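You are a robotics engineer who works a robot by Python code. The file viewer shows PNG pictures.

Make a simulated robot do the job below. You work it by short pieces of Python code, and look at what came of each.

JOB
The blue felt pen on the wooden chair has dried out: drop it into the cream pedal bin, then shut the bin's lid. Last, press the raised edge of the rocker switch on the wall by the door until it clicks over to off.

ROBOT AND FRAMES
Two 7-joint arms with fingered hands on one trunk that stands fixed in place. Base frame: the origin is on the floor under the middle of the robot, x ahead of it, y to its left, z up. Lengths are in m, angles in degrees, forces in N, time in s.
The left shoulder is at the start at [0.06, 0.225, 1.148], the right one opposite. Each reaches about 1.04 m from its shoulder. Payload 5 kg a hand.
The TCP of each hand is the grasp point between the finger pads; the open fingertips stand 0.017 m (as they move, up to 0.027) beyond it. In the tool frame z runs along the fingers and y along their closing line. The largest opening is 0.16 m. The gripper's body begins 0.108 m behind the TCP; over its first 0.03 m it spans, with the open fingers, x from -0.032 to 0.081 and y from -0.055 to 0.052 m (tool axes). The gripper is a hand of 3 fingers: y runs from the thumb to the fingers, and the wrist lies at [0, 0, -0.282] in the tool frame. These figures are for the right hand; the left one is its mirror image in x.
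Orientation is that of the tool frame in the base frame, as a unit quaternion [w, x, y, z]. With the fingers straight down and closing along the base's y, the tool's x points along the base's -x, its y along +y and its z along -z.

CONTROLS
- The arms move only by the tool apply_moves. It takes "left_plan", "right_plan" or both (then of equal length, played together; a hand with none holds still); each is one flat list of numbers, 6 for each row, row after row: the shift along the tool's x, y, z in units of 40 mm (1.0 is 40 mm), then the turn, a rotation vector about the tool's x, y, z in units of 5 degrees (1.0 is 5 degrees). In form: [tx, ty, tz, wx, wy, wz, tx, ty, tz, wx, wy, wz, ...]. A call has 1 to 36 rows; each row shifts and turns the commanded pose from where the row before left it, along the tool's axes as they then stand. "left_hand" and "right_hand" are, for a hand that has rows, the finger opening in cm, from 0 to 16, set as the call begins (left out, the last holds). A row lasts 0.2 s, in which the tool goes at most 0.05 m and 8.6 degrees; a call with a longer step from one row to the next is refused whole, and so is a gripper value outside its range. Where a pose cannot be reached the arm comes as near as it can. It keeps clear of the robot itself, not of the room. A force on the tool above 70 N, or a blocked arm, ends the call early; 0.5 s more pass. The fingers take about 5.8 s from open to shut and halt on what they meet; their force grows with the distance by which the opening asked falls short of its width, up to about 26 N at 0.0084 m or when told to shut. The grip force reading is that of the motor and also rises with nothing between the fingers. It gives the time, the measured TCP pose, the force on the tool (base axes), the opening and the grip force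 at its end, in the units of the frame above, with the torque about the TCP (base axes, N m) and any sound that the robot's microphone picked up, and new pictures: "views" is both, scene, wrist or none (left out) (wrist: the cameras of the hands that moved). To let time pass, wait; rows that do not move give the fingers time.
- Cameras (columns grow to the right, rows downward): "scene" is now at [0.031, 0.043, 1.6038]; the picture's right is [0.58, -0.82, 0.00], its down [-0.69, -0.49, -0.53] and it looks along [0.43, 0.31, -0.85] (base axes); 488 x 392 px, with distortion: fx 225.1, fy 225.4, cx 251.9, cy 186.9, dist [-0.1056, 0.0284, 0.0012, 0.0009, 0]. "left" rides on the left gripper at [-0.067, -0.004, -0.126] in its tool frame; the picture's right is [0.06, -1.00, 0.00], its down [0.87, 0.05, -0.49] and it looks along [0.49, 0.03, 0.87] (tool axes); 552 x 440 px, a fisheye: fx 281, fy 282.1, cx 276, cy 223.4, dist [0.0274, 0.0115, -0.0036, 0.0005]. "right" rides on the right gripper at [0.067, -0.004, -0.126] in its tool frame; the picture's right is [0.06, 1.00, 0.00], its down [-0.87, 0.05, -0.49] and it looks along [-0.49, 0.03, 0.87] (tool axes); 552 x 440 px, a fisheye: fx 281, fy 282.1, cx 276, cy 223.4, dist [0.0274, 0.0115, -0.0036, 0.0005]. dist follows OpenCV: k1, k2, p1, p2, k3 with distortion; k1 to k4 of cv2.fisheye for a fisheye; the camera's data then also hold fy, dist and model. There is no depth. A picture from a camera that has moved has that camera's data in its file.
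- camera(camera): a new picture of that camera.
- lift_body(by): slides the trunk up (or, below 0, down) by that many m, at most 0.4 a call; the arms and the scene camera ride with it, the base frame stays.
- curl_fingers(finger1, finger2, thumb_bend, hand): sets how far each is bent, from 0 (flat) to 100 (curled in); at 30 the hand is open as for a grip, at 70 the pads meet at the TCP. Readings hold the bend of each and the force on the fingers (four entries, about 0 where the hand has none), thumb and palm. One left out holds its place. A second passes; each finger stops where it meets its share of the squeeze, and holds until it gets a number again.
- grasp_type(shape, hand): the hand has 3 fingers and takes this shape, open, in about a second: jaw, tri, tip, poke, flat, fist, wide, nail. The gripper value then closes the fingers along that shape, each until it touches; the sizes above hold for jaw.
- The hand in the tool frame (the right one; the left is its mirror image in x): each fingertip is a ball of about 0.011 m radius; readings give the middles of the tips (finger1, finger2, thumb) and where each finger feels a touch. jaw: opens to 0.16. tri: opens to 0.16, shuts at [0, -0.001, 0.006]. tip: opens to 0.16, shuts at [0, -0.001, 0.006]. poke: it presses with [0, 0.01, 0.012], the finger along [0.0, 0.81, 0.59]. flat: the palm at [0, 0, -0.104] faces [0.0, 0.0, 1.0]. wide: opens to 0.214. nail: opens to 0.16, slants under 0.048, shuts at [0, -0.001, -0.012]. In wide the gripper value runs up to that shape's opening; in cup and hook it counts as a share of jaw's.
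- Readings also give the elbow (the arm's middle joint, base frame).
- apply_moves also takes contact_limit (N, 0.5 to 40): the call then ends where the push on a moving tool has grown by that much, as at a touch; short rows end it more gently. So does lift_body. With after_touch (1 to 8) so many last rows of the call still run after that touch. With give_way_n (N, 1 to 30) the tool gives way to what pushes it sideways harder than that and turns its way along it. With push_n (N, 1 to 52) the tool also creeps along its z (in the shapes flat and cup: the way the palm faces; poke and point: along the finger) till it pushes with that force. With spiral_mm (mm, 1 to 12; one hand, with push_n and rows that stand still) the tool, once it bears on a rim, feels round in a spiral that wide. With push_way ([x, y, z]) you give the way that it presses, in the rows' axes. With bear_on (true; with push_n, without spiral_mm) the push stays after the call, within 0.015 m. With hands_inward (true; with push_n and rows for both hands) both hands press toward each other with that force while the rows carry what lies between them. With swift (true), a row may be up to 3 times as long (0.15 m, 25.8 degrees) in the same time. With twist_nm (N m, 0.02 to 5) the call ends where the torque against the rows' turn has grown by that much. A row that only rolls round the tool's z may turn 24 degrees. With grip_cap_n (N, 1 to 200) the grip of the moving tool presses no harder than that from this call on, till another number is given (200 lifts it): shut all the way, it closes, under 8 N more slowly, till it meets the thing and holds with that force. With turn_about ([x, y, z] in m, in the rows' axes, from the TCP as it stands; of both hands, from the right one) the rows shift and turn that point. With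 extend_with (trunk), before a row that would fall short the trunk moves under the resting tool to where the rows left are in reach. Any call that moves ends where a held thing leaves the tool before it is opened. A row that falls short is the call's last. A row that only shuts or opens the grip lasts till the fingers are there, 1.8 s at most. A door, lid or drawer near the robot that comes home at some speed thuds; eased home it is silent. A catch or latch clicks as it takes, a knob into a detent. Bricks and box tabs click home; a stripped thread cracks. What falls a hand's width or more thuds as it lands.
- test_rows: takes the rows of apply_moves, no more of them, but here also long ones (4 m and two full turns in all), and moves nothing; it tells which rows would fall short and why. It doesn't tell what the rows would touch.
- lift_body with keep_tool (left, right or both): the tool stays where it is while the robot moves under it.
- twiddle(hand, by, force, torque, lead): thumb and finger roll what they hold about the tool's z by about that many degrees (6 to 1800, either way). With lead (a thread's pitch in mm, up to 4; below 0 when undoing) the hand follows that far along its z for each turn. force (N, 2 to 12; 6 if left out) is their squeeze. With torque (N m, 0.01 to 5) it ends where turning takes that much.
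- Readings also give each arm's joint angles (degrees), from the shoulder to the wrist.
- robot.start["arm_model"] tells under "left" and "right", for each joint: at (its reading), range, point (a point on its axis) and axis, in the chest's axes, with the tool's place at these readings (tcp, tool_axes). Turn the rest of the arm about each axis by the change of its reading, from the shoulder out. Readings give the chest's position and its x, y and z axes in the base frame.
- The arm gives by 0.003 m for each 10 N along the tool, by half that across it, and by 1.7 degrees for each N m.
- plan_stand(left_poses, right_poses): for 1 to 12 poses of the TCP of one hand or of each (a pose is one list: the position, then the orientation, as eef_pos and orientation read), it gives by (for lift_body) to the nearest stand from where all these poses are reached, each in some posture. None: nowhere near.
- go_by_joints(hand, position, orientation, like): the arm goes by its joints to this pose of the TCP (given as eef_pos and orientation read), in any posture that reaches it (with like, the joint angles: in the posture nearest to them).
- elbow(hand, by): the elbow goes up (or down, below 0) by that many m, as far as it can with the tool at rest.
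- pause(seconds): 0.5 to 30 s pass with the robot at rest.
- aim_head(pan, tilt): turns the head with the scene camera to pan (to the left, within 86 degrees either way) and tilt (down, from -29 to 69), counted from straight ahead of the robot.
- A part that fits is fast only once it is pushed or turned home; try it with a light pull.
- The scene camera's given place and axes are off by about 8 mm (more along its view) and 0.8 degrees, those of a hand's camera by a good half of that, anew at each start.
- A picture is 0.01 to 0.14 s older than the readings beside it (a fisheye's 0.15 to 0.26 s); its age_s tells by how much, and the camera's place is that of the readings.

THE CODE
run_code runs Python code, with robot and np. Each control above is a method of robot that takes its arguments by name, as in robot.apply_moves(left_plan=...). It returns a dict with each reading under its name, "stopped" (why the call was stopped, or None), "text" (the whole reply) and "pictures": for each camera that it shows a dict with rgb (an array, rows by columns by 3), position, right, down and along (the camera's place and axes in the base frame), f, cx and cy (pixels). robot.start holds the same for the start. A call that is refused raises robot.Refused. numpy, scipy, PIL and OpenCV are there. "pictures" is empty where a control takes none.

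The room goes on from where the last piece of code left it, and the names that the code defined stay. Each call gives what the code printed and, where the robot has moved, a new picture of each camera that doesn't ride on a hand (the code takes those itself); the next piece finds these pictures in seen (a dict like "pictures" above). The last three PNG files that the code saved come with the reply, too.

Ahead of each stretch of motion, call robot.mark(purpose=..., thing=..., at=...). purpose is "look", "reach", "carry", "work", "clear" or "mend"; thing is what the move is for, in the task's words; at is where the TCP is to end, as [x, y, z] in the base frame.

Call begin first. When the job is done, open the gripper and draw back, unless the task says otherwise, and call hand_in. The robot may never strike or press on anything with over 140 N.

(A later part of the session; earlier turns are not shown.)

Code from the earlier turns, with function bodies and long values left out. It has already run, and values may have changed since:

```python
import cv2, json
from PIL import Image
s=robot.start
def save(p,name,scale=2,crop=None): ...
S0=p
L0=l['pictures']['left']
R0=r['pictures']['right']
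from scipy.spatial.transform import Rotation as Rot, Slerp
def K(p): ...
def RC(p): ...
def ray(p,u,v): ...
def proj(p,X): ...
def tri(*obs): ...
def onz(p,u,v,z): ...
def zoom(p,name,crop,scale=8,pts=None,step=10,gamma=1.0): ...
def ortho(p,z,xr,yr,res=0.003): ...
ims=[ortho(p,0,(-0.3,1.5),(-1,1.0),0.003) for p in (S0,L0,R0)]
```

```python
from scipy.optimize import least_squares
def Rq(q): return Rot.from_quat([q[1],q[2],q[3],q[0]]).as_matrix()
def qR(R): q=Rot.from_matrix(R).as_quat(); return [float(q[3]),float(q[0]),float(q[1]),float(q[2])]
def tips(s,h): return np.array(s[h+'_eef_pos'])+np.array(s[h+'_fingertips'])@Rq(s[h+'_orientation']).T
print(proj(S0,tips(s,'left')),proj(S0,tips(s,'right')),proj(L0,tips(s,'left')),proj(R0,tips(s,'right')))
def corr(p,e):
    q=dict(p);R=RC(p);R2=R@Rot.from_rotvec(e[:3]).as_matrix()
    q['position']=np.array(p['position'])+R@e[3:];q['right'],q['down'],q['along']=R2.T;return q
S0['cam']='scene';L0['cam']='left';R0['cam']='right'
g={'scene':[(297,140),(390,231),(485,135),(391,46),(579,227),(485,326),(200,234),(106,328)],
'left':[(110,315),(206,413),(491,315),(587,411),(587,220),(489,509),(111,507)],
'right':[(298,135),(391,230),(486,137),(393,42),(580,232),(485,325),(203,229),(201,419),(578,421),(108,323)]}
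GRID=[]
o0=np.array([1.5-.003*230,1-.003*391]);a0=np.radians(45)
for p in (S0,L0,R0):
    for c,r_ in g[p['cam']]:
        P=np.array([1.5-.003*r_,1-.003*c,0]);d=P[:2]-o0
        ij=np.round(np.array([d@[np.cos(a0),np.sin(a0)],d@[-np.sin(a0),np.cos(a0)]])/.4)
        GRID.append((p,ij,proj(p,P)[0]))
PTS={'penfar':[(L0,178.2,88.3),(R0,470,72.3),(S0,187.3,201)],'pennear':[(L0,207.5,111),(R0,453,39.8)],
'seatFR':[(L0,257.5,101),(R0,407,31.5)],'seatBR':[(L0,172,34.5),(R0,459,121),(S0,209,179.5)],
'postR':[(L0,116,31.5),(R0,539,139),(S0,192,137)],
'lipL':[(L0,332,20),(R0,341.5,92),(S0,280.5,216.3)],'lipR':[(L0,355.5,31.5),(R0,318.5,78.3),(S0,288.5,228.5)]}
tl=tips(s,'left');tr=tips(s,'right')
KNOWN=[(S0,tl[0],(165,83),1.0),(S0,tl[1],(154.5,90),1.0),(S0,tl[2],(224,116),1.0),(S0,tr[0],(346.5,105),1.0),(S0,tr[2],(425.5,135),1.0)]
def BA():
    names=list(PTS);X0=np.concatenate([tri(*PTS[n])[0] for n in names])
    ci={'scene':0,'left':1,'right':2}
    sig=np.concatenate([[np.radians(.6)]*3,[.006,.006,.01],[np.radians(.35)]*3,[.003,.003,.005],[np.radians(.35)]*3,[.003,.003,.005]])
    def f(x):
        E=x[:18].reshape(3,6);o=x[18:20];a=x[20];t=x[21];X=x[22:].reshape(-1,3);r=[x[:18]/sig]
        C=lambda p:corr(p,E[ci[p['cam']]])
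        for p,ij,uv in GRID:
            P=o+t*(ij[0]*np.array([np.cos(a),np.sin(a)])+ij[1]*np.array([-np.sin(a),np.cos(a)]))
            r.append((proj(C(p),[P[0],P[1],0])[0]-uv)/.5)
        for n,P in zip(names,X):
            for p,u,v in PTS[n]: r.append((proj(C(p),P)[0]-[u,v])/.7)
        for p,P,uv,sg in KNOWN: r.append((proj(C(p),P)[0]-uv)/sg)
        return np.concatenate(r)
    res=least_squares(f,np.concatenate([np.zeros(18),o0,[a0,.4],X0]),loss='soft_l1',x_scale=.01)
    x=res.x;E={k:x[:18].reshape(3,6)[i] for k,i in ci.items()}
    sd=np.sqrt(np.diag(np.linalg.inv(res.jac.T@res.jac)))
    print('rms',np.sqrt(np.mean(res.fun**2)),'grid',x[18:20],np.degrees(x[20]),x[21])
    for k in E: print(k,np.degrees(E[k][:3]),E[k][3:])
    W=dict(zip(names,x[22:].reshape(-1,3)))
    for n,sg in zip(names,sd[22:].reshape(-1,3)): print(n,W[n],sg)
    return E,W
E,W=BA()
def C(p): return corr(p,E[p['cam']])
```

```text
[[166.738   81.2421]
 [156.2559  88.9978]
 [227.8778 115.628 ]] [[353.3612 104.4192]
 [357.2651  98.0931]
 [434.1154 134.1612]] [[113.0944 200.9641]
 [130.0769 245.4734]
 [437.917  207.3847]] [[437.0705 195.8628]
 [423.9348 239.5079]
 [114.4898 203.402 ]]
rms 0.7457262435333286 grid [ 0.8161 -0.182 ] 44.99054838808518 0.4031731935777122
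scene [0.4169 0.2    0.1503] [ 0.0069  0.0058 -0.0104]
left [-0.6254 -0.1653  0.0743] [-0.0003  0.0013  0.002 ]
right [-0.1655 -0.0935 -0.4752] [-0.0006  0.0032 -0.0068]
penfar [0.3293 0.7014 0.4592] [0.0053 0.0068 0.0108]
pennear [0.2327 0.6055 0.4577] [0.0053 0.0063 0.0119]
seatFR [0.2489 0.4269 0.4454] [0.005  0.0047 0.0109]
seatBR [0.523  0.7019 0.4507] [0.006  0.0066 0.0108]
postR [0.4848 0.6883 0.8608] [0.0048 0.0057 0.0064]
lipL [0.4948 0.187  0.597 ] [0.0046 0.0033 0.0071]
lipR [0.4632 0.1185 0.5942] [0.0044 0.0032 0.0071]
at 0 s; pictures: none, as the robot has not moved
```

```python
cs,cl,cr=C(S0),C(L0),C(R0)
rimobs=[(cr,[(265.5,115),(329.3,114),(297,147),(275,137),(320,137),(270,99),(297,83)]),(cs,[(298,210.3),(319.3,232),(301,249),(313,216.5),(314,244),(286,214.5)]),(cl,[(376,8),(370,24),(360,31.5),(312,5)])]
def f(x):
    return np.concatenate([[np.linalg.norm(onz(p,u,v,x[2])[:2]-x[:2])-x[3] for u,v in pts] for p,pts in rimobs])
res=least_squares(f,[.6,.09,.33,.12]);print(res.x,res.fun)
zr=res.x[2]
print('hinge',onz(cr,306,85,zr),onz(cr,321.5,93.5,zr))
print('bin base',[onz(cs,*uv,0) for uv in [(273.5,245),(292,263.7),(280,259.5)]])
print('lid sides',tri((cl,302,15),(cr,355.5,106)),tri((cl,372,44),(cr,289,68)))
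for uv in [(215,205),(240,200),(135,215)]: 
    P=onz(cs,*uv,0);print(P,(P[0]+P[1])*.7071)
def onplane(p,u,v,n,d0):
    o,d=ray(p,u,v);n=np.array(n);return o+d*(d0-n@o)/(n@d)
nw=np.array([.7071,.7071,0])
for d in (.92,.94,.96): print(onplane(cs,165,58,nw,d),onplane(cs,174,68,nw,d))
def Rdown(yaw):  # tool y along base direction yaw
    y=np.array([np.cos(np.radians(yaw)),np.sin(np.radians(yaw)),0]);z=np.array([0,0,-1.]);return np.stack([np.cross(y,z),y,z],1)
def pose(p,R): return [float(v) for v in p]+qR(R)
print(robot.plan_stand(left_poses=[pose([.281,.653,.455],Rdown(135))])['text'])
print(robot.plan_stand(left_poses=[pose([.281,.653,.455],Rdown(135)),pose([.62,.09,.36],Rdown(70))])['text'])
print(robot.plan_stand(left_poses=[pose([.62,.09,.30],Rdown(70))])['text'])
```

```text
[0.6086 0.0878 0.3425 0.1218] [-0.0024 -0.0001  0.0028 -0.0022  0.0004 -0.0027  0.      0.0008 -0.0008
  0.0031  0.0017  0.0011 -0.0031  0.0009  0.0009 -0.0001 -0.0001]
hinge [0.4917 0.1098 0.3425] [0.5175 0.1701 0.3425]
bin base [array([0.5452, 0.1971, 0.    ]), array([0.5042, 0.0169, 0.    ]), array([0.4816, 0.1024, 0.    ])]
lid sides (array([0.5347, 0.263 , 0.4903]), array([0.0028, 0.0028])) (array([0.4383, 0.0369, 0.4978]), array([0.0005, 0.0005]))
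[0.5548 0.7605 0.    ] 0.9299997166339137
[0.7081 0.6221 0.    ] 0.9405933488732021
[0.1075 1.2355 0.    ] 0.9496589404284138
[0.5259 0.7751 1.1934] [0.5419 0.7592 1.1504]
[0.5373 0.7921 1.1839] [0.5536 0.7758 1.14  ]
[0.5487 0.809  1.1744] [0.5653 0.7923 1.1295]
by: -0.1
by: -0.3
by: -0.4
at 0 s; pictures: scene
```

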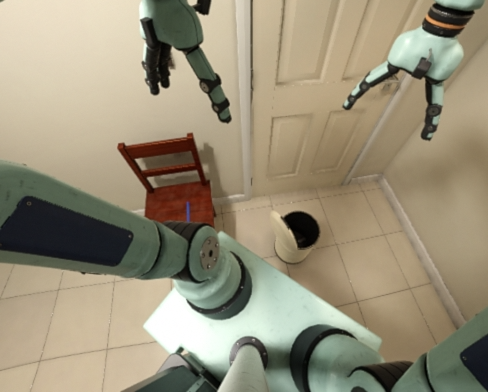

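```python
from scipy.interpolate import CubicSpline, PchipInterpolator
from scipy.spatial.transform import RotationSpline
st=dict(robot.start)
def upd(r,show=('left',)):
    global st
    st.update({k:v for k,v in r.items() if k!='pictures'})
    keep=[ln for ln in r['text'].split('\n') if not any(ln.startswith(h+'_') for h in ('left','right') if h not in show) and not ln.startswith('chest axes')]
    print('\n'.join(keep)); print('stopped:',r['stopped']); return r
def cur(h): return np.array(st[h+'_eef_pos'],float),Rq(st[h+'_orientation'])
def rows_from(p0,R0_,poses):
    out=[];p,R=p0,R0_
    for q,Q in poses:
        out+=list(R.T@(q-p)/.04)+list(np.degrees(Rot.from_matrix(R.T@Q).as_rotvec())/5);p,R=q,Q
    return [float(v) for v in out]
def smooth(p0,R0_,wps,vmax=.042,wmax=7.5,n=None,ramp=.25):
    P=np.array([p0]+[w[0] for w in wps],float);Rs=Rot.from_matrix(np.array([R0_]+[w[1] for w in wps]))
    seg=np.maximum(np.linalg.norm(np.diff(P,axis=0),axis=1)/vmax,np.degrees((Rs[:-1].inv()*Rs[1:]).magnitude())/wmax)+1e-6
    t=np.r_[0,np.cumsum(seg)]
    sp=CubicSpline(t,P,bc_type='natural');sr=RotationSpline(t,Rs)
    tt=np.linspace(0,t[-1],600);PP=sp(tt);RR=sr(tt)
    ds=np.maximum(np.linalg.norm(np.diff(PP,axis=0),axis=1)/vmax,np.degrees((RR[:-1].inv()*RR[1:]).magnitude())/wmax)
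    S=np.r_[0,np.cumsum(ds)]
    def prof(n):
        k=max(1,min(3,int(n*ramp)));w=np.array([min(1,(i+1)/(k+1),(n-i)/(k+1)) for i in range(n)]);return w
    if n is None:
        n=1
        while S[-1]*prof(n).max()/prof(n).sum()>1:n+=1
    w=prof(n);ti=np.interp(np.cumsum(w)/w.sum()*S[-1],S,tt)
    return [(sp(x),sr(x).as_matrix()) for x in ti]
def plan(h,wps,**k):
    p0,R0_=cur(h);return rows_from(p0,R0_,smooth(p0,R0_,wps,**k))
def cam(c):
    p=robot.camera(camera=c)['pictures'][c];p['cam']=c;return p
pen=(W['penfar']+W['pennear'])/2
rows=plan('left',[([pen[0],pen[1],.93],Rdown(135))])
print(len(rows)//6,robot.test_rows(left_plan=rows)['text'])
```

```text
15 every row is in reach
left fingertips at the last pose, as now bent (base frame): [[0.227, 0.729, 0.923], [0.206, 0.707, 0.923], [0.346, 0.589, 0.924]]
at 0 s; pictures: scene
```

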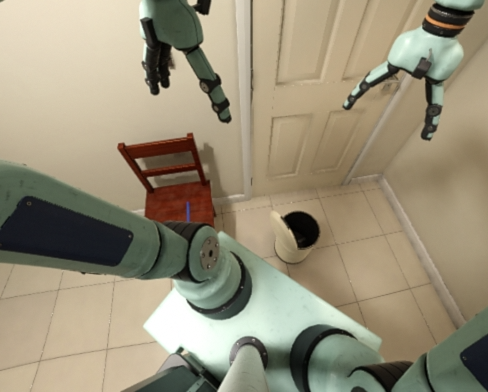

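```python
robot.mark(purpose='reach',thing='blue felt pen',at=[float(pen[0]),float(pen[1]),.46])
r=robot.grasp_type(shape='nail',hand='left');st.update({k:v for k,v in r.items() if k!='pictures'})
rows=plan('left',[([pen[0],pen[1],.93],Rdown(135))])
r=upd(robot.apply_moves(left_plan=rows,left_hand=3.0))
L1=cam('left');S1=cam('scene');save(L1,'a.png');zoom(S1,'b.png',(130,20,210,100),12)
```

```text
clock: 4.5
left_eef_pos: [0.2797, 0.653, 0.9296]
left_orientation: [0.001, -0.383, 0.924, 0.0]
left_ft_force: [0.4, 0.5, -0.9]
left_wrist_torque: [0.0, 0.0, 0.03]
left_finger_gap: 0.0314
left_grip_force: 0.0
left_shape: nail
left_bend: [68.0, 68.0, 53.0]
left_finger forces: [0.0, 0.1, 0.0, 0.0, 0.0, 0.0]
left_fingertips: [[-0.0148, 0.0256, -0.0118], [0.0155, 0.0257, -0.0122], [0.0002, -0.0268, -0.0133]]
left_joint angles: [43.3, 13.9, -19.3, 112.8, -19.1, 42.5, 68.3]
left_elbow: [0.1477, 0.4484, 1.4731]
left joints allow a turn about the tool's z of: [260.0, -230.0]
trunk travel left (down, up): [-0.536, 0.054]
chest position: [-0.0005, -0.0004, 1.1485]
head pan, tilt: [35.1, 58.0]
stopped: None
at 5 s; pictures: scene, a.png, b.png
```

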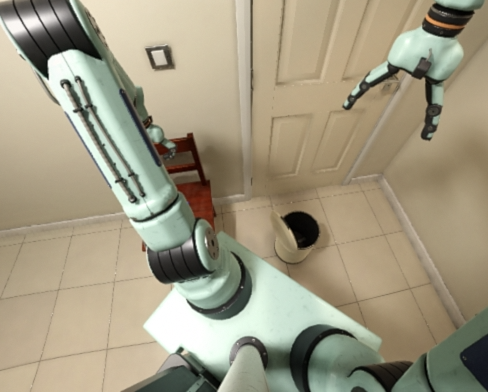

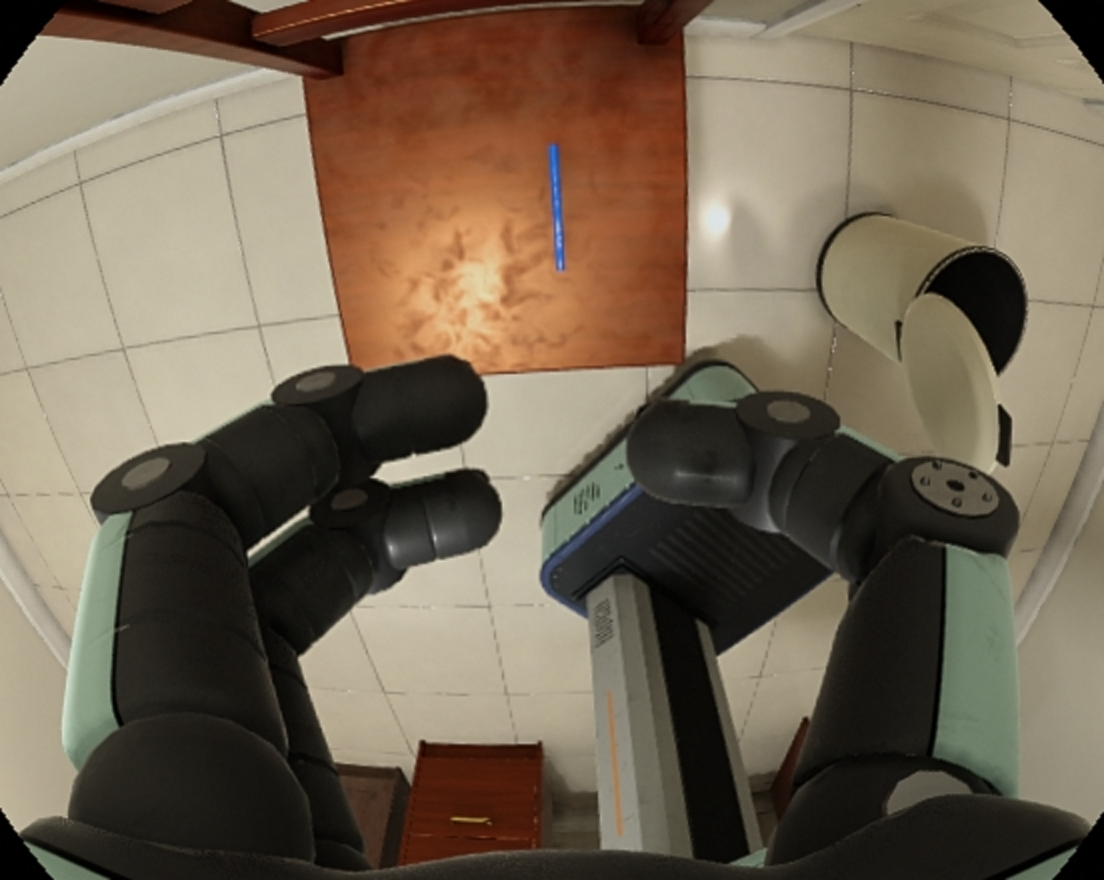

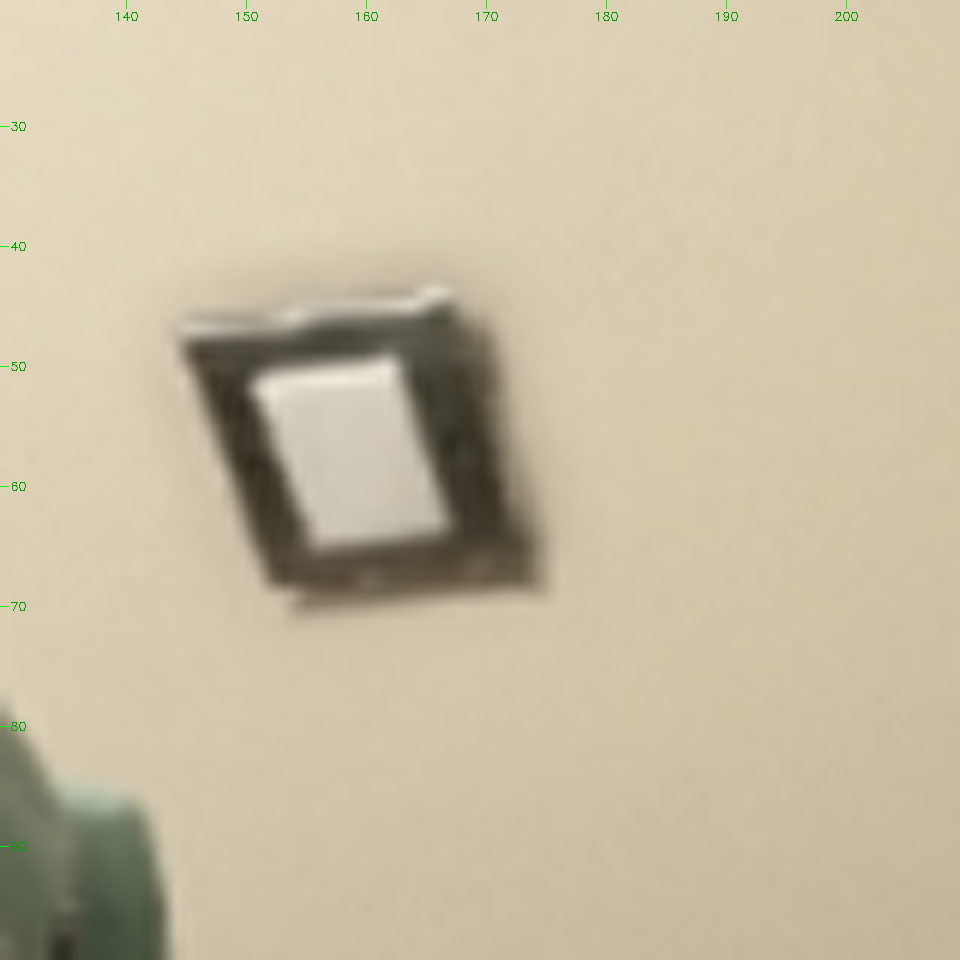

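```python
r=upd(robot.lift_body(by=-0.38))
L2=cam('left');S2=cam('scene');R2=cam('right');save(L2,'a.png');save(R2,'b.png');save(S2,'c.png',2)
```

```text
clock: 9.7
left_eef_pos: [0.28, 0.6528, 0.5493]
left_orientation: [0.001, -0.383, 0.924, 0.0]
left_ft_force: [0.2, -1.0, -0.1]
left_wrist_torque: [-0.02, -0.01, -0.01]
left_finger_gap: 0.0314
left_grip_force: 0.1
left_shape: nail
left_bend: [68.0, 68.0, 53.0]
left_finger forces: [0.1, 0.1, 0.0, 0.0, 0.0, 0.0]
left_fingertips: [[-0.0148, 0.0256, -0.0118], [0.0155, 0.0257, -0.0122], [0.0002, -0.0268, -0.0133]]
left_joint angles: [43.2, 13.8, -19.4, 112.8, -19.1, 42.5, 68.3]
left_elbow: [0.1456, 0.4479, 1.0933]
trunk travel left (down, up): [-0.156, 0.434]
chest position: [0.0001, -0.0003, 0.7678]
head pan, tilt: [35.1, 58.0]
stopped: None
at 10 s; pictures: scene, a.png, b.png, c.png
```

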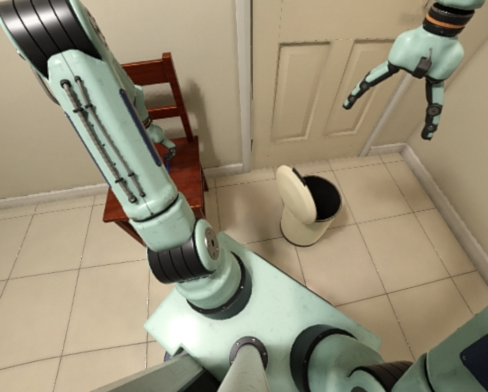

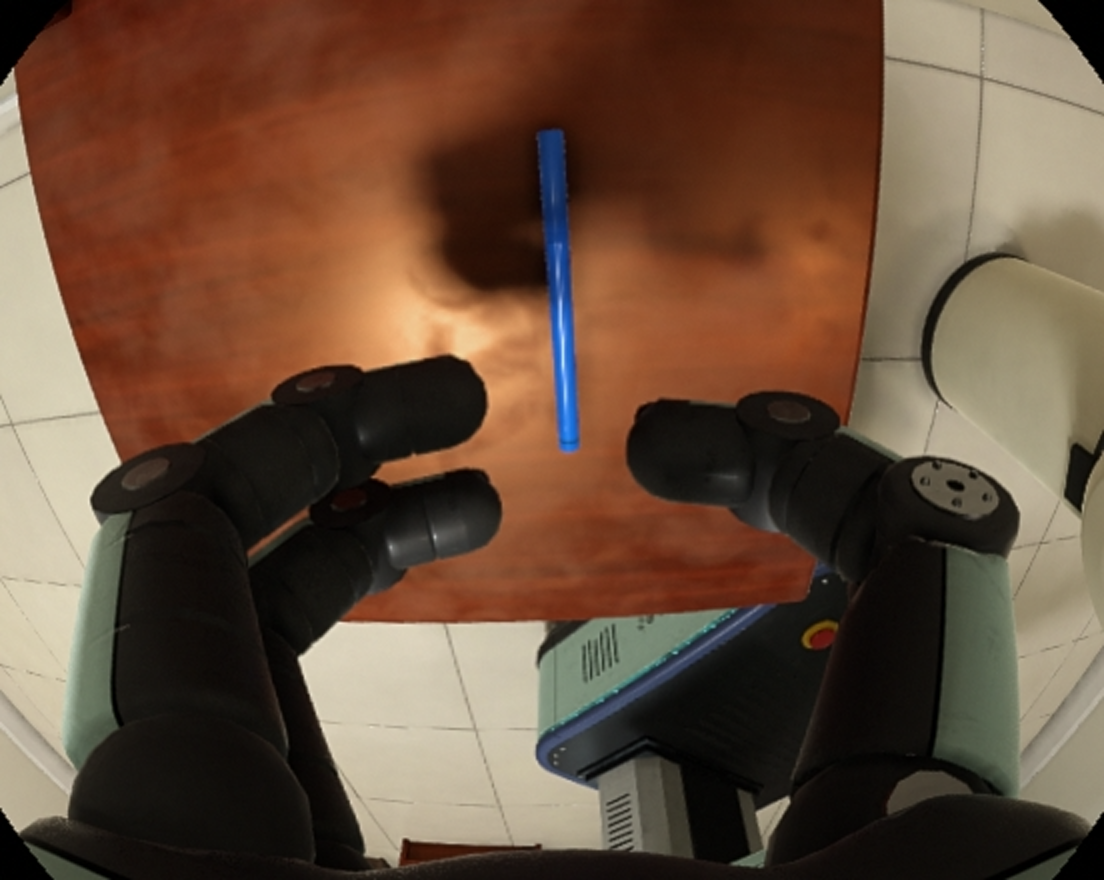

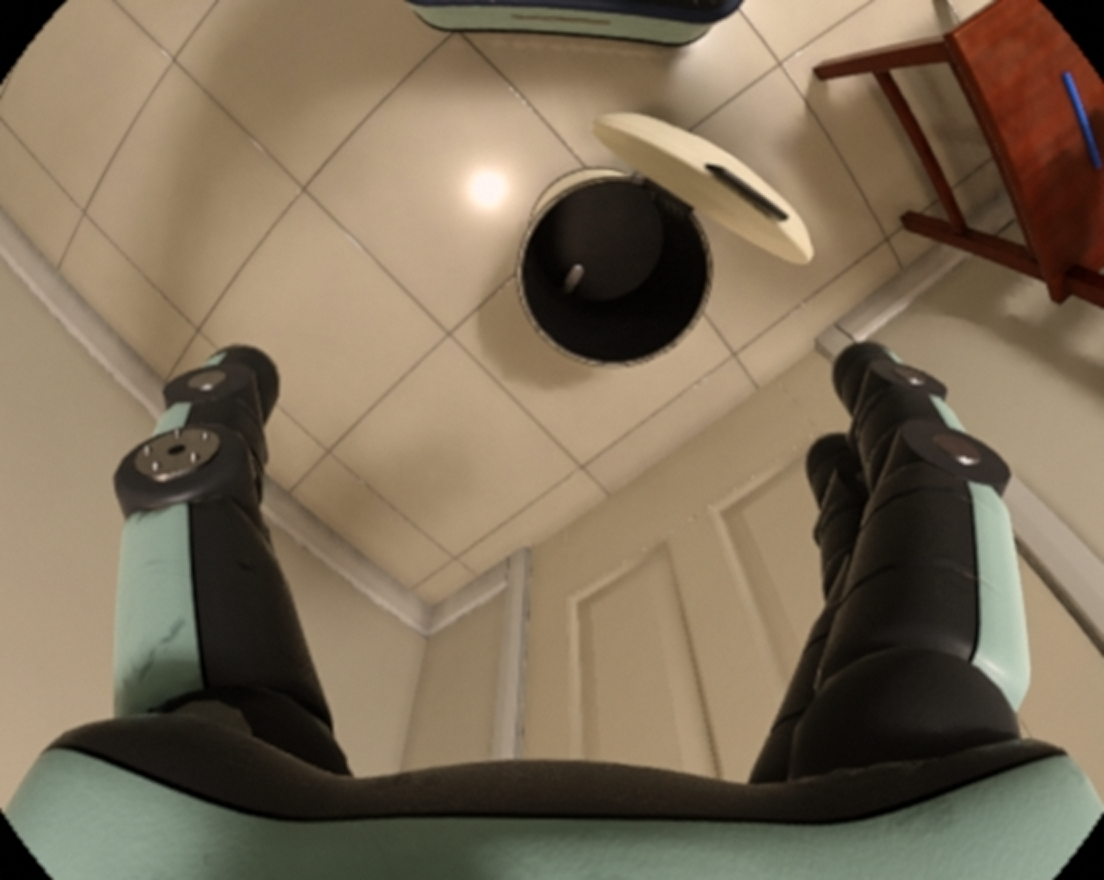

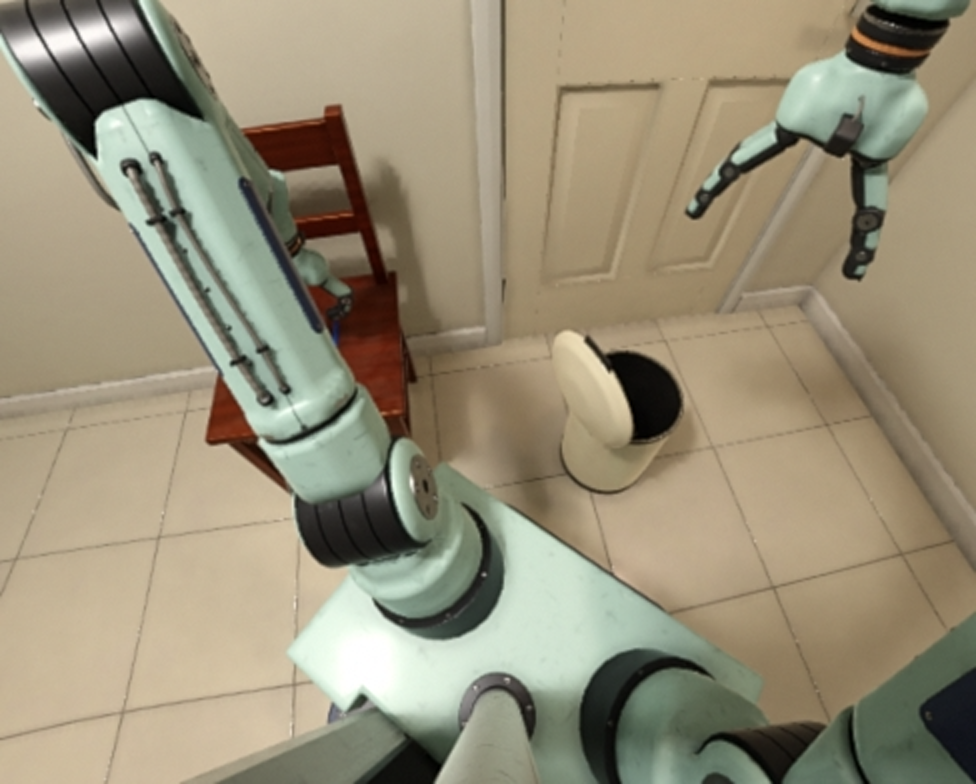

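```python
def pen_ends(p):
    im=p['rgb'].astype(int);m=((im[...,2]-im[...,0])>15)&(im[...,2]>60)&(im[...,2]-im[...,1]>15)
    n,lab,stt,cen=cv2.connectedComponentsWithStats(m.astype(np.uint8))
    c=proj(C(p),pen)[0];i=1+np.argmin([np.linalg.norm(cen[j]-c)+(1e3 if stt[j,4]<20 else 0) for j in range(1,n)])
    P=np.argwhere(lab==i)[:,::-1].astype(float);mu=P.mean(0);u=np.linalg.svd(P-mu,full_matrices=False)[2][0]
    if u[1]<0:u=-u
    t=(P-mu)@u;return mu+u*(t.min()-.3),mu+u*(t.max()+.3),len(P)/(np.ptp(t)+.6)
for p in (L1,L2,R2): print(pen_ends(p))
for p in (L1,L2):
    a,b,w=pen_ends(p);PTS['penfar'].append((p,*a));PTS['pennear'].append((p,*b))
a,b,w=pen_ends(R2);PTS['penfar'].append((R2,*b));PTS['pennear'].append((R2,*a))
tl2=tips(st,'left');print(proj(L2,tl2),proj(C(L2),tl2))
zoom(L2,'a.png',(190,160,370,290),6,pts=proj(C(L2),tl2),gamma=.7)
zoom(R2,'b.png',(250,45,415,190),7,gamma=.8,pts=proj(C(R2),[W['lipL'],W['lipR']]))
zoom(L1,'c.png',(400,95,530,245),7,gamma=.8,pts=proj(C(L1),[W['lipL'],W['lipR']]))
zoom(S2,'d.png',(270,155,350,250),11,gamma=.8,pts=proj(C(S2),[W['lipL'],W['lipR']]))
```

```text
(array([276.0249,  71.6357]), array([279.9246, 134.3674]), np.float64(4.55031312091097))
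(array([274.6207,  64.5398]), array([284.4211, 225.4576]), np.float64(11.493900321308836))
(array([532.7388,  36.4127]), array([549.3561,  82.1899]), np.float64(3.347022953955132))
[[217.4057 204.5776]
 [227.0502 259.3529]
 [333.2036 228.5895]] [[217.9152 198.287 ]
 [227.7798 254.1717]
 [335.5135 222.6131]]
at 10 s; pictures: b.png, c.png, d.png
```

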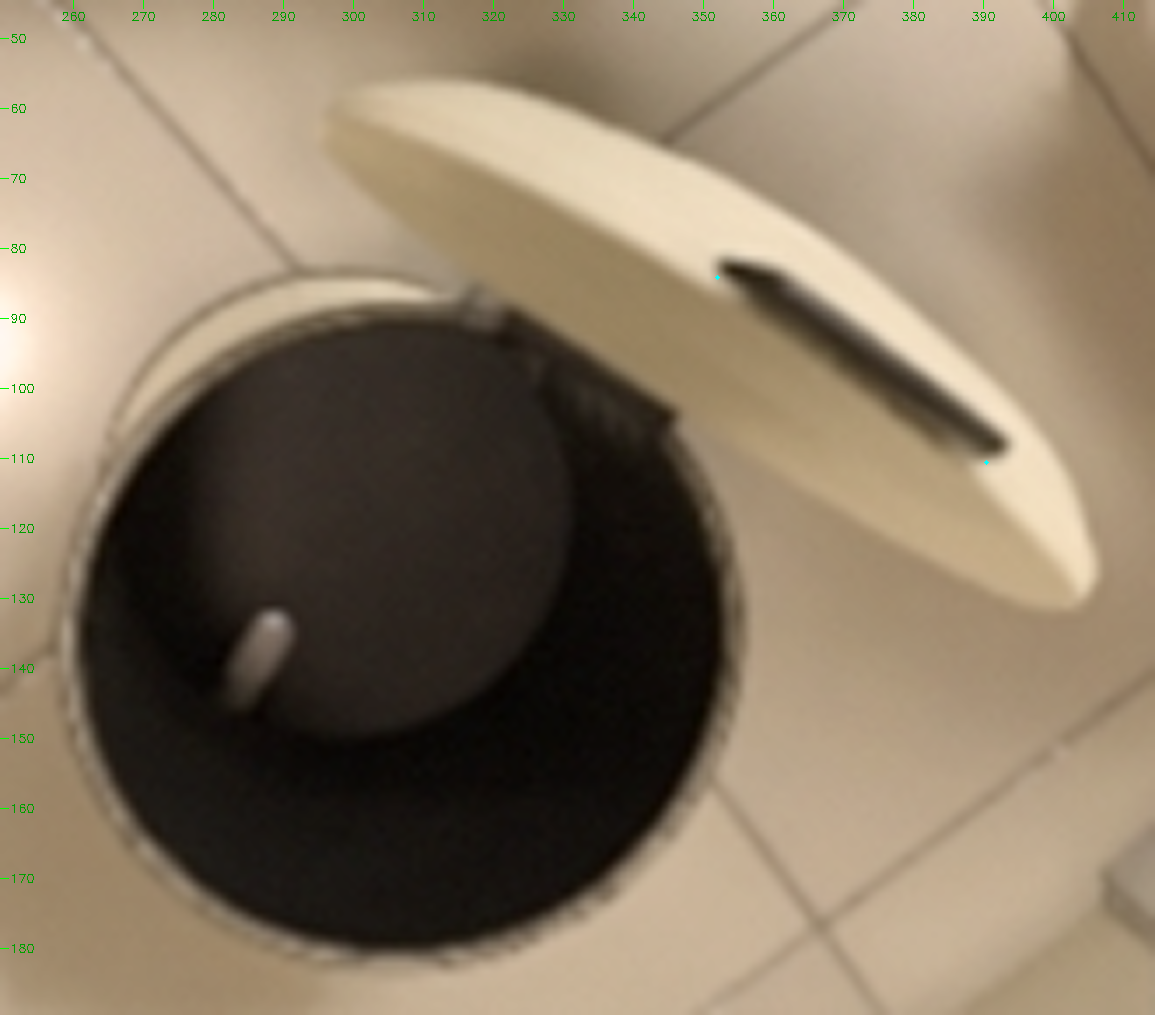

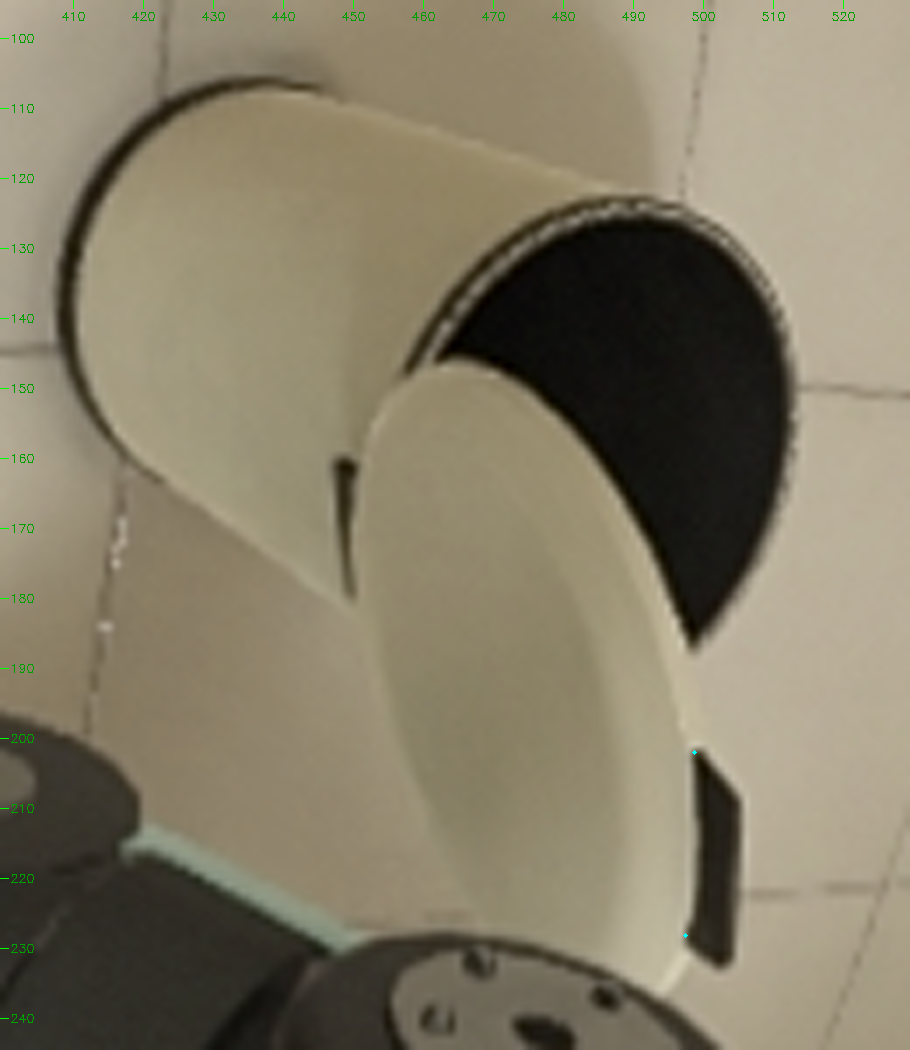

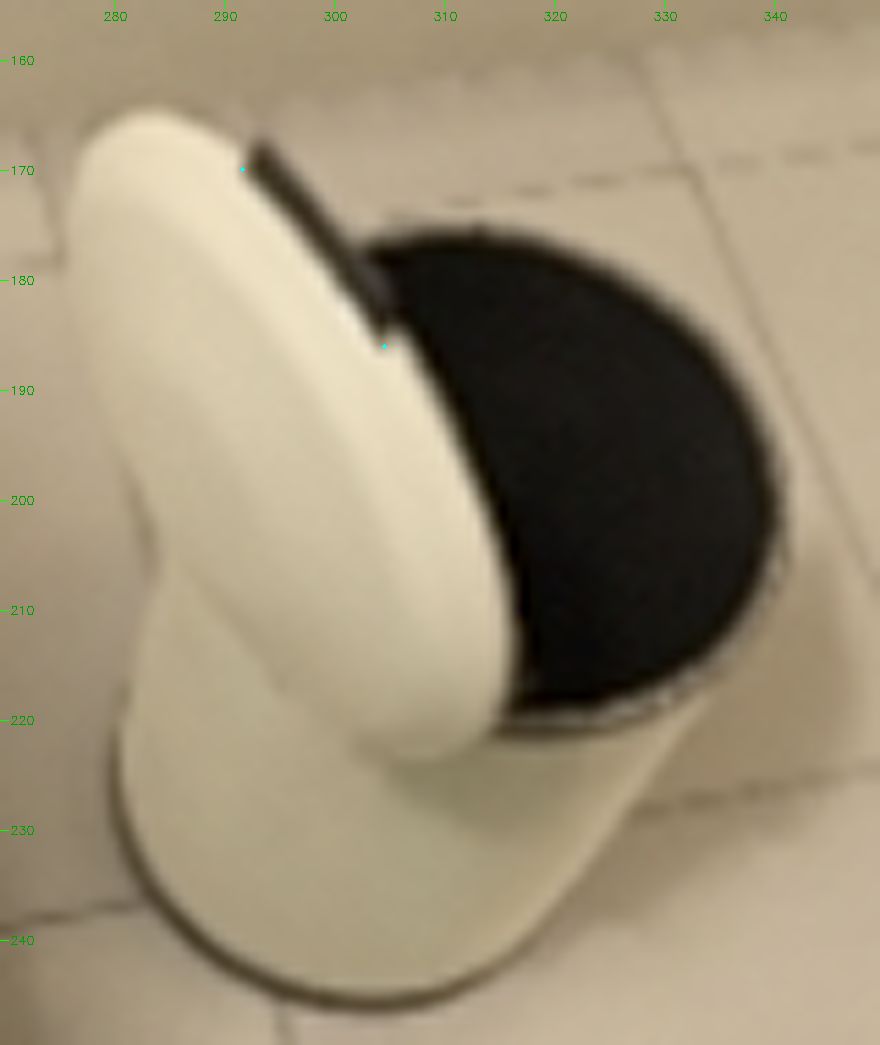

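View /workdir/runs/start0/a.png

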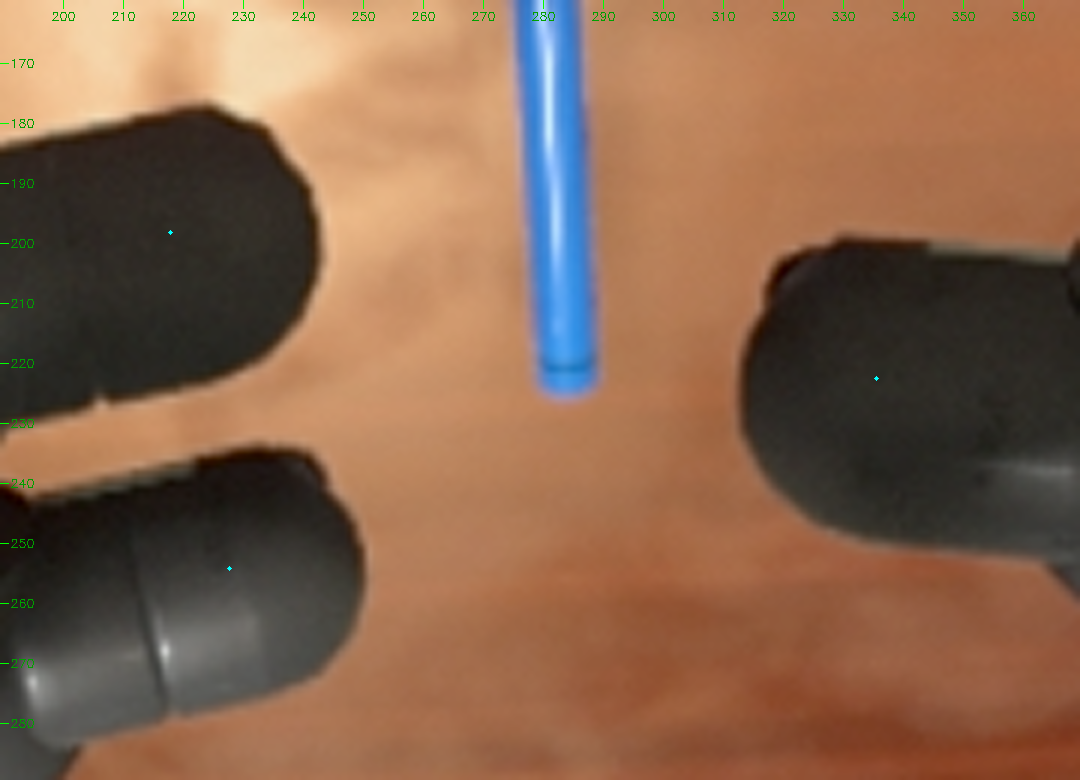

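```python
KNOWN+=[(L2,tl2[0],(219.5,201),1.5),(L2,tl2[1],(229.5,255.5),1.5),(L2,tl2[2],(337.5,224.5),1.5)]
PTS['lipL']=[(R2,393,108.3),(L1,505,209),(S2,293,167.7),(R0,341.5,92)]
PTS['lipR']=[(R2,361,84.5),(L1,503.5,232.5),(S2,306.3,183.5)]
def addgrid(p,uvs):
    for uv in uvs:
        P=onz(C(p),*uv,0);d=P[:2]-o0
        ijf=np.array([d@[np.cos(a0),np.sin(a0)],d@[-np.sin(a0),np.cos(a0)]])/.403
        ij=np.round(ijf)
        if np.abs(ij-ijf).max()<.15: GRID.append((p,ij,np.array(uv,float)))
        else: print('skip',uv,ijf)
h2=lambda L:[((u+.5)/2-.5,(v+.5)/2-.5) for u,v in L]
addgrid(R2,h2([(450,333),(305,189),(175,60),(582,466),(329,452),(736,354),(457,557),(780,65),(887,240),(200,329)]))
addgrid(L1,h2([(852,88),(1009,121),(259,325),(124,348),(220,134),(80,184)]))
addgrid(S2,h2([(714,448),(664,341),(825,425),(774,586),(159,537),(121,711),(431,375),(903,553)]))
E,W=BA()
pen=(W['penfar']+W['pennear'])/2;dv=W['penfar']-W['pennear'];pyaw=np.degrees(np.arctan2(dv[1],dv[0]))
print(pen,np.linalg.norm(dv),pyaw,11.5/281*np.linalg.norm(pen-L2['position']))
```

```text
rms 1.0334116932693898 grid [ 0.8221 -0.1803] 44.85630236417933 0.40291834769106866
scene [0.7281 0.2964 0.1723] [ 0.006   0.0079 -0.0082]
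left [-0.3611 -0.3096  0.0464] [-0.0007  0.001   0.0005]
right [-0.2845  0.1007 -0.2411] [-0.0085  0.0088 -0.008 ]
penfar [0.3341 0.7038 0.461 ] [0.001  0.0009 0.0032]
pennear [0.2388 0.6091 0.4577] [0.0011 0.001  0.0023]
seatFR [0.254  0.4299 0.4392] [0.0027 0.003  0.01  ]
seatBR [0.5308 0.7068 0.4472] [0.0028 0.0051 0.0096]
postR [0.4907 0.6925 0.8595] [0.0022 0.0042 0.0053]
lipL [0.4958 0.1801 0.6148] [0.0022 0.0023 0.0023]
lipR [0.467  0.1218 0.6151] [0.0023 0.0026 0.0026]
[0.2865 0.6565 0.4593] 0.13442662777639416 44.80832016667366 0.00914036608761115
at 10 s; pictures: none, as the robot has not moved
```

```python
robot.mark(purpose='reach',thing='blue felt pen',at=[float(pen[0]),float(pen[1]),.455])
Rg=Rdown(pyaw+90)
r=upd(robot.apply_moves(left_plan=plan('left',[([pen[0],pen[1],.466],Rg)],vmax=.022),left_hand=2.2))
r=upd(robot.apply_moves(left_plan=[0]*6*3,push_n=3,views='wrist'))
L3=r['pictures']['left'];L3['cam']='left';save(L3,'a.png')
```

```text
clock: 11.1
left_eef_pos: [0.2848, 0.6554, 0.4663]
left_orientation: [-0.001, -0.382, 0.924, -0.002]
left_ft_force: [-0.7, 0.1, -0.4]
left_wrist_torque: [-0.01, 0.0, -0.02]
left_finger_gap: 0.0212
left_grip_force: 0.1
left_shape: nail
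left_bend: [71.0, 71.0, 56.0]
left_finger forces: [0.0, 0.0, 0.0, 0.0, 0.0, 0.0]
left_fingertips: [[-0.0155, 0.02, -0.012], [0.0154, 0.0199, -0.0116], [-0.0006, -0.0215, -0.0135]]
left_joint angles: [46.8, 24.1, -18.0, 112.2, -12.3, 31.5, 68.2]
left_elbow: [0.1842, 0.4909, 1.0454]
left joints allow a turn about the tool's z of: [280.0, -220.0]
trunk travel left (down, up): [-0.156, 0.434]
chest position: [0.0001, -0.0003, 0.7678]
head pan, tilt: [35.1, 58.0]
stopped: None
clock: 12.0
left_eef_pos: [0.2851, 0.6554, 0.4644]
left_orientation: [0.0, -0.382, 0.924, -0.002]
left_ft_force: [0.1, 0.6, -0.1]
left_mean force: [0.18, -0.1, 0.17]
left_wrist_torque: [-0.01, 0.0, 0.01]
left_finger_gap: 0.0216
left_grip_force: 0.1
left_shape: nail
left_bend: [70.0, 70.0, 55.0]
left_finger forces: [0.1, 0.1, 0.0, 0.1, 0.0, 0.1]
left_fingertips: [[-0.0152, 0.0215, -0.0122], [0.0146, 0.0207, -0.012], [0.0001, -0.0231, -0.0138]]
left_joint angles: [46.9, 24.3, -18.0, 112.2, -12.0, 31.1, 68.2]
left_elbow: [0.185, 0.4895, 1.0449]
left joints allow a turn about the tool's z of: [280.0, -220.0]
trunk travel left (down, up): [-0.156, 0.434]
chest position: [0.0002, -0.0002, 0.7678]
head pan, tilt: [35.1, 58.0]
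stopped: None
at 12 s; pictures: scene, a.png
```

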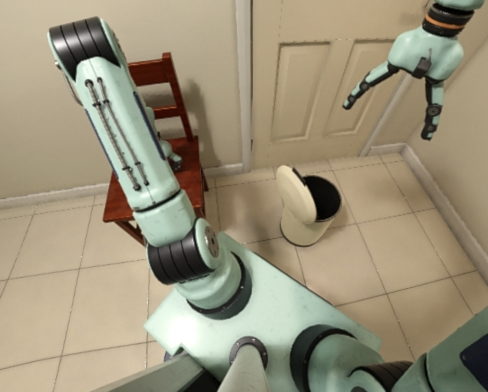

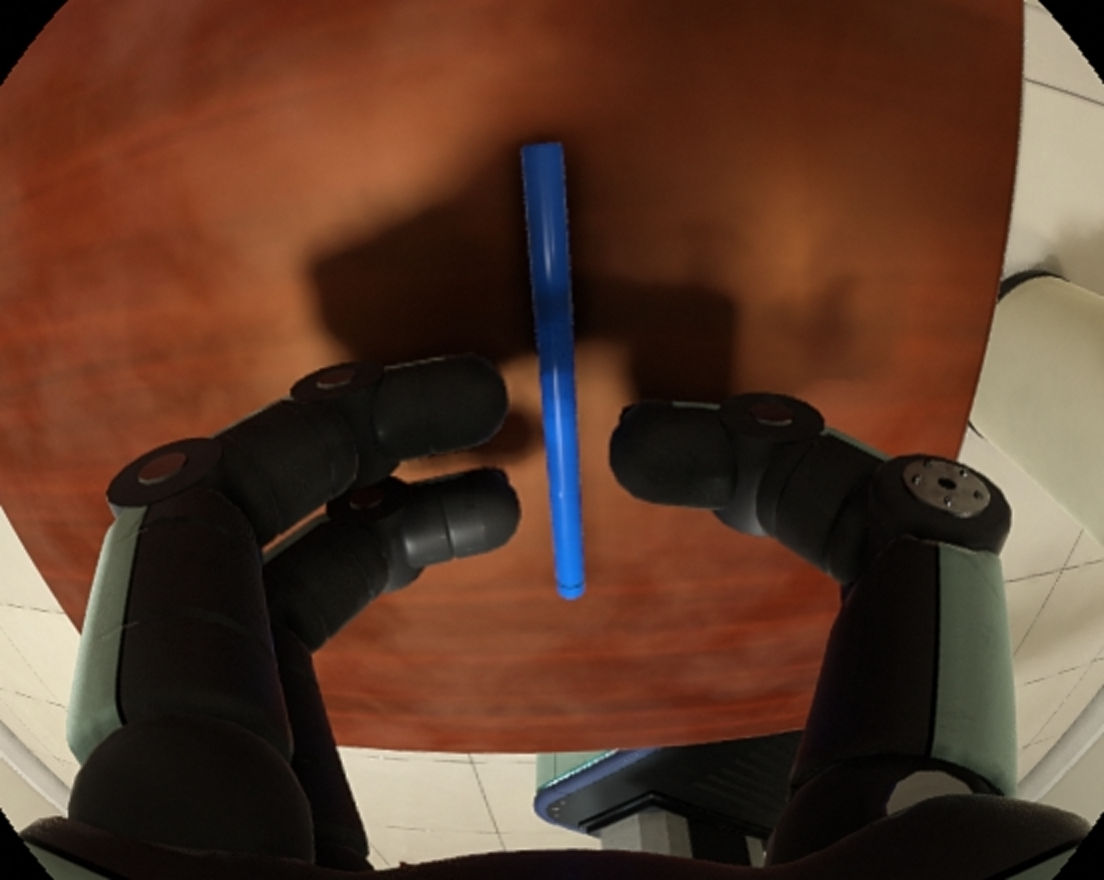

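```python
L3=cam('left');a,b,w=pen_ends(L3);PTS['penfar'].append((L3,*a));PTS['pennear'].append((L3,*b))
E,W=BA()
r=upd(robot.apply_moves(left_plan=[0,0,.05,0,0,0]*11,contact_limit=2.5,views='wrist'))
save(r['pictures']['left'],'a.png')
```

```text
rms 1.0579083708234693 grid [ 0.8208 -0.1806] 44.83414255833105 0.4028589315831452
scene [0.6887 0.2932 0.1957] [ 0.0059  0.0076 -0.0084]
left [-0.4224 -0.3201  0.0708] [-0.0007  0.0008  0.0004]
right [-0.2495  0.0888 -0.2197] [-0.0086  0.0086 -0.0084]
penfar [0.3329 0.7024 0.4626] [0.0009 0.0007 0.003 ]
pennear [0.2386 0.6091 0.4588] [0.0011 0.001  0.0017]
seatFR [0.2531 0.4299 0.4394] [0.0026 0.003  0.01  ]
seatBR [0.5301 0.7065 0.4474] [0.0027 0.0051 0.0095]
postR [0.4903 0.6921 0.86  ] [0.0022 0.0042 0.0053]
lipL [0.4952 0.18   0.6151] [0.0021 0.0022 0.0023]
lipR [0.4664 0.1216 0.6155] [0.0022 0.0025 0.0026]
clock: 14.5
left_eef_pos: [0.2848, 0.6559, 0.448]
left_orientation: [-0.001, -0.382, 0.924, -0.001]
left_ft_force: [0.1, -0.9, 0.5]
left_wrist_torque: [0.04, 0.0, -0.02]
left_finger_gap: 0.022
left_grip_force: 0.0
left_shape: nail
left_bend: [70.0, 70.0, 55.0]
left_finger forces: [0.3, 0.2, 0.0, 0.0, 0.3, 0.1]
left_fingertips: [[-0.0152, 0.0215, -0.0122], [0.0146, 0.0207, -0.012], [0.0001, -0.0231, -0.0138]]
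left_touch: [[-0.0154, 0.0206, -0.0028], -, [-0.0005, -0.0227, -0.0017]]
left_joint angles: [47.8, 26.3, -17.5, 112.0, -10.8, 29.0, 68.0]
left_elbow: [0.1973, 0.4959, 1.0323]
left joints allow a turn about the tool's z of: [280.0, -220.0]
trunk travel left (down, up): [-0.156, 0.434]
chest position: [0.0001, -0.0003, 0.7678]
head pan, tilt: [35.1, 58.0]
stopped in row 10 (left hand): the force on the tool changed by as much as was asked; the commanded pose now lies on the row's line, as far along as the tool got
stopped: stopped in row 10 (left hand): the force on the tool changed by as much as was asked; the commanded pose now lies on the row's line, as far along as the tool got
at 14 s; pictures: scene, a.png
```

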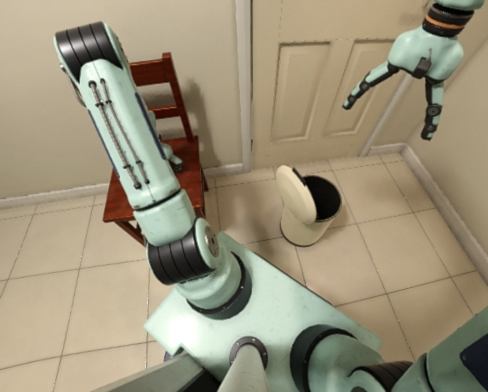

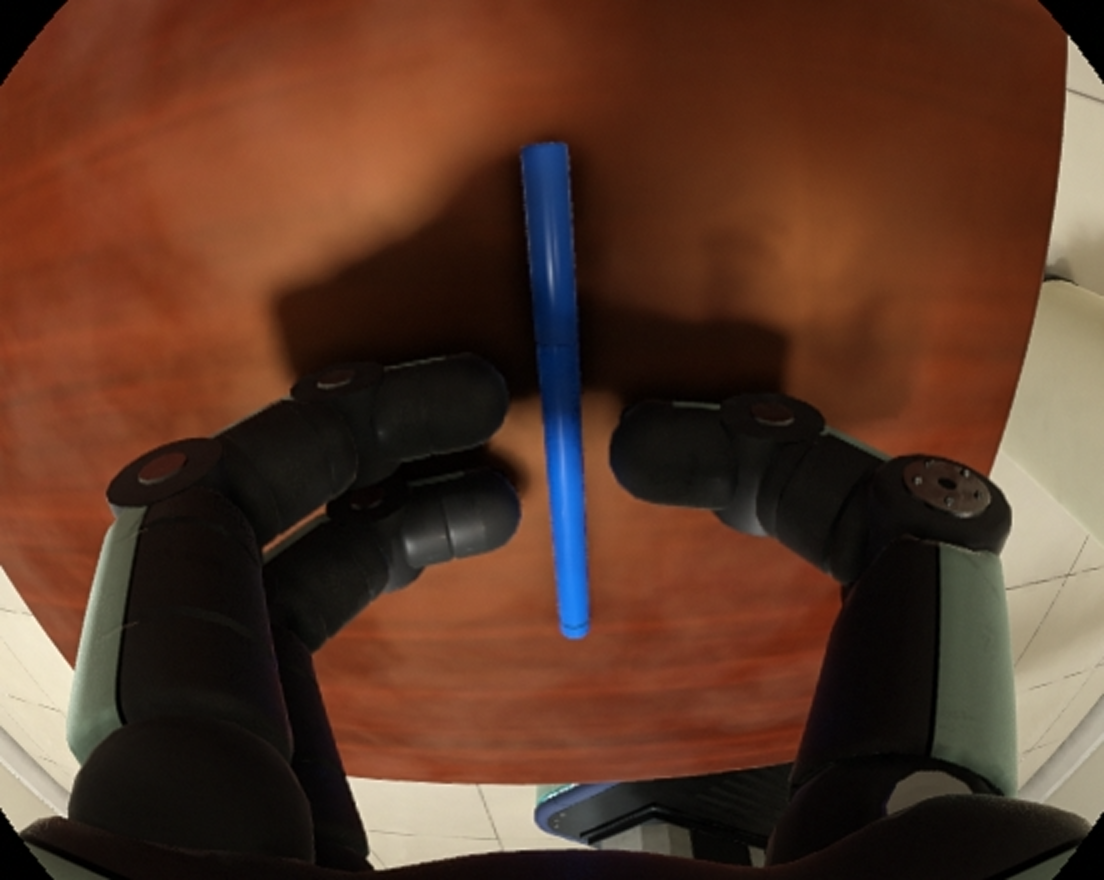

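```python
r=upd(robot.apply_moves(left_plan=[0]*6*6,left_hand=0,grip_cap_n=5,push_n=3,views='wrist'))
save(r['pictures']['left'],'a.png')
```

```text
clock: 16.9
left_eef_pos: [0.2848, 0.6559, 0.4477]
left_orientation: [-0.001, -0.382, 0.924, -0.001]
left_ft_force: [0.5, -0.8, 2.7]
left_mean force: [-0.28, 0.16, 2.57]
left_wrist_torque: [-0.01, 0.01, -0.03]
left_finger_gap: 0.0047
left_grip_force: 5.1
left_shape: nail
left_bend: [74.0, 74.0, 60.0]
left_finger forces: [2.3, 2.2, 0.0, 0.0, 3.2, 0.1]
left_fingertips: [[-0.0145, 0.0103, -0.0119], [0.0148, 0.0112, -0.0121], [0.0001, -0.0151, -0.0149]]
left_touch: [[-0.015, 0.0059, -0.0053], [0.0146, 0.0057, -0.0063], [0.0, -0.006, -0.0084]]
left_joint angles: [47.8, 26.4, -17.6, 111.9, -10.8, 29.0, 68.1]
left_elbow: [0.1959, 0.4984, 1.0353]
left joints allow a turn about the tool's z of: [280.0, -220.0]
trunk travel left (down, up): [-0.156, 0.434]
chest position: [0.0001, -0.0004, 0.7678]
head pan, tilt: [35.1, 58.0]
stopped: None
at 17 s; pictures: scene, a.png
```

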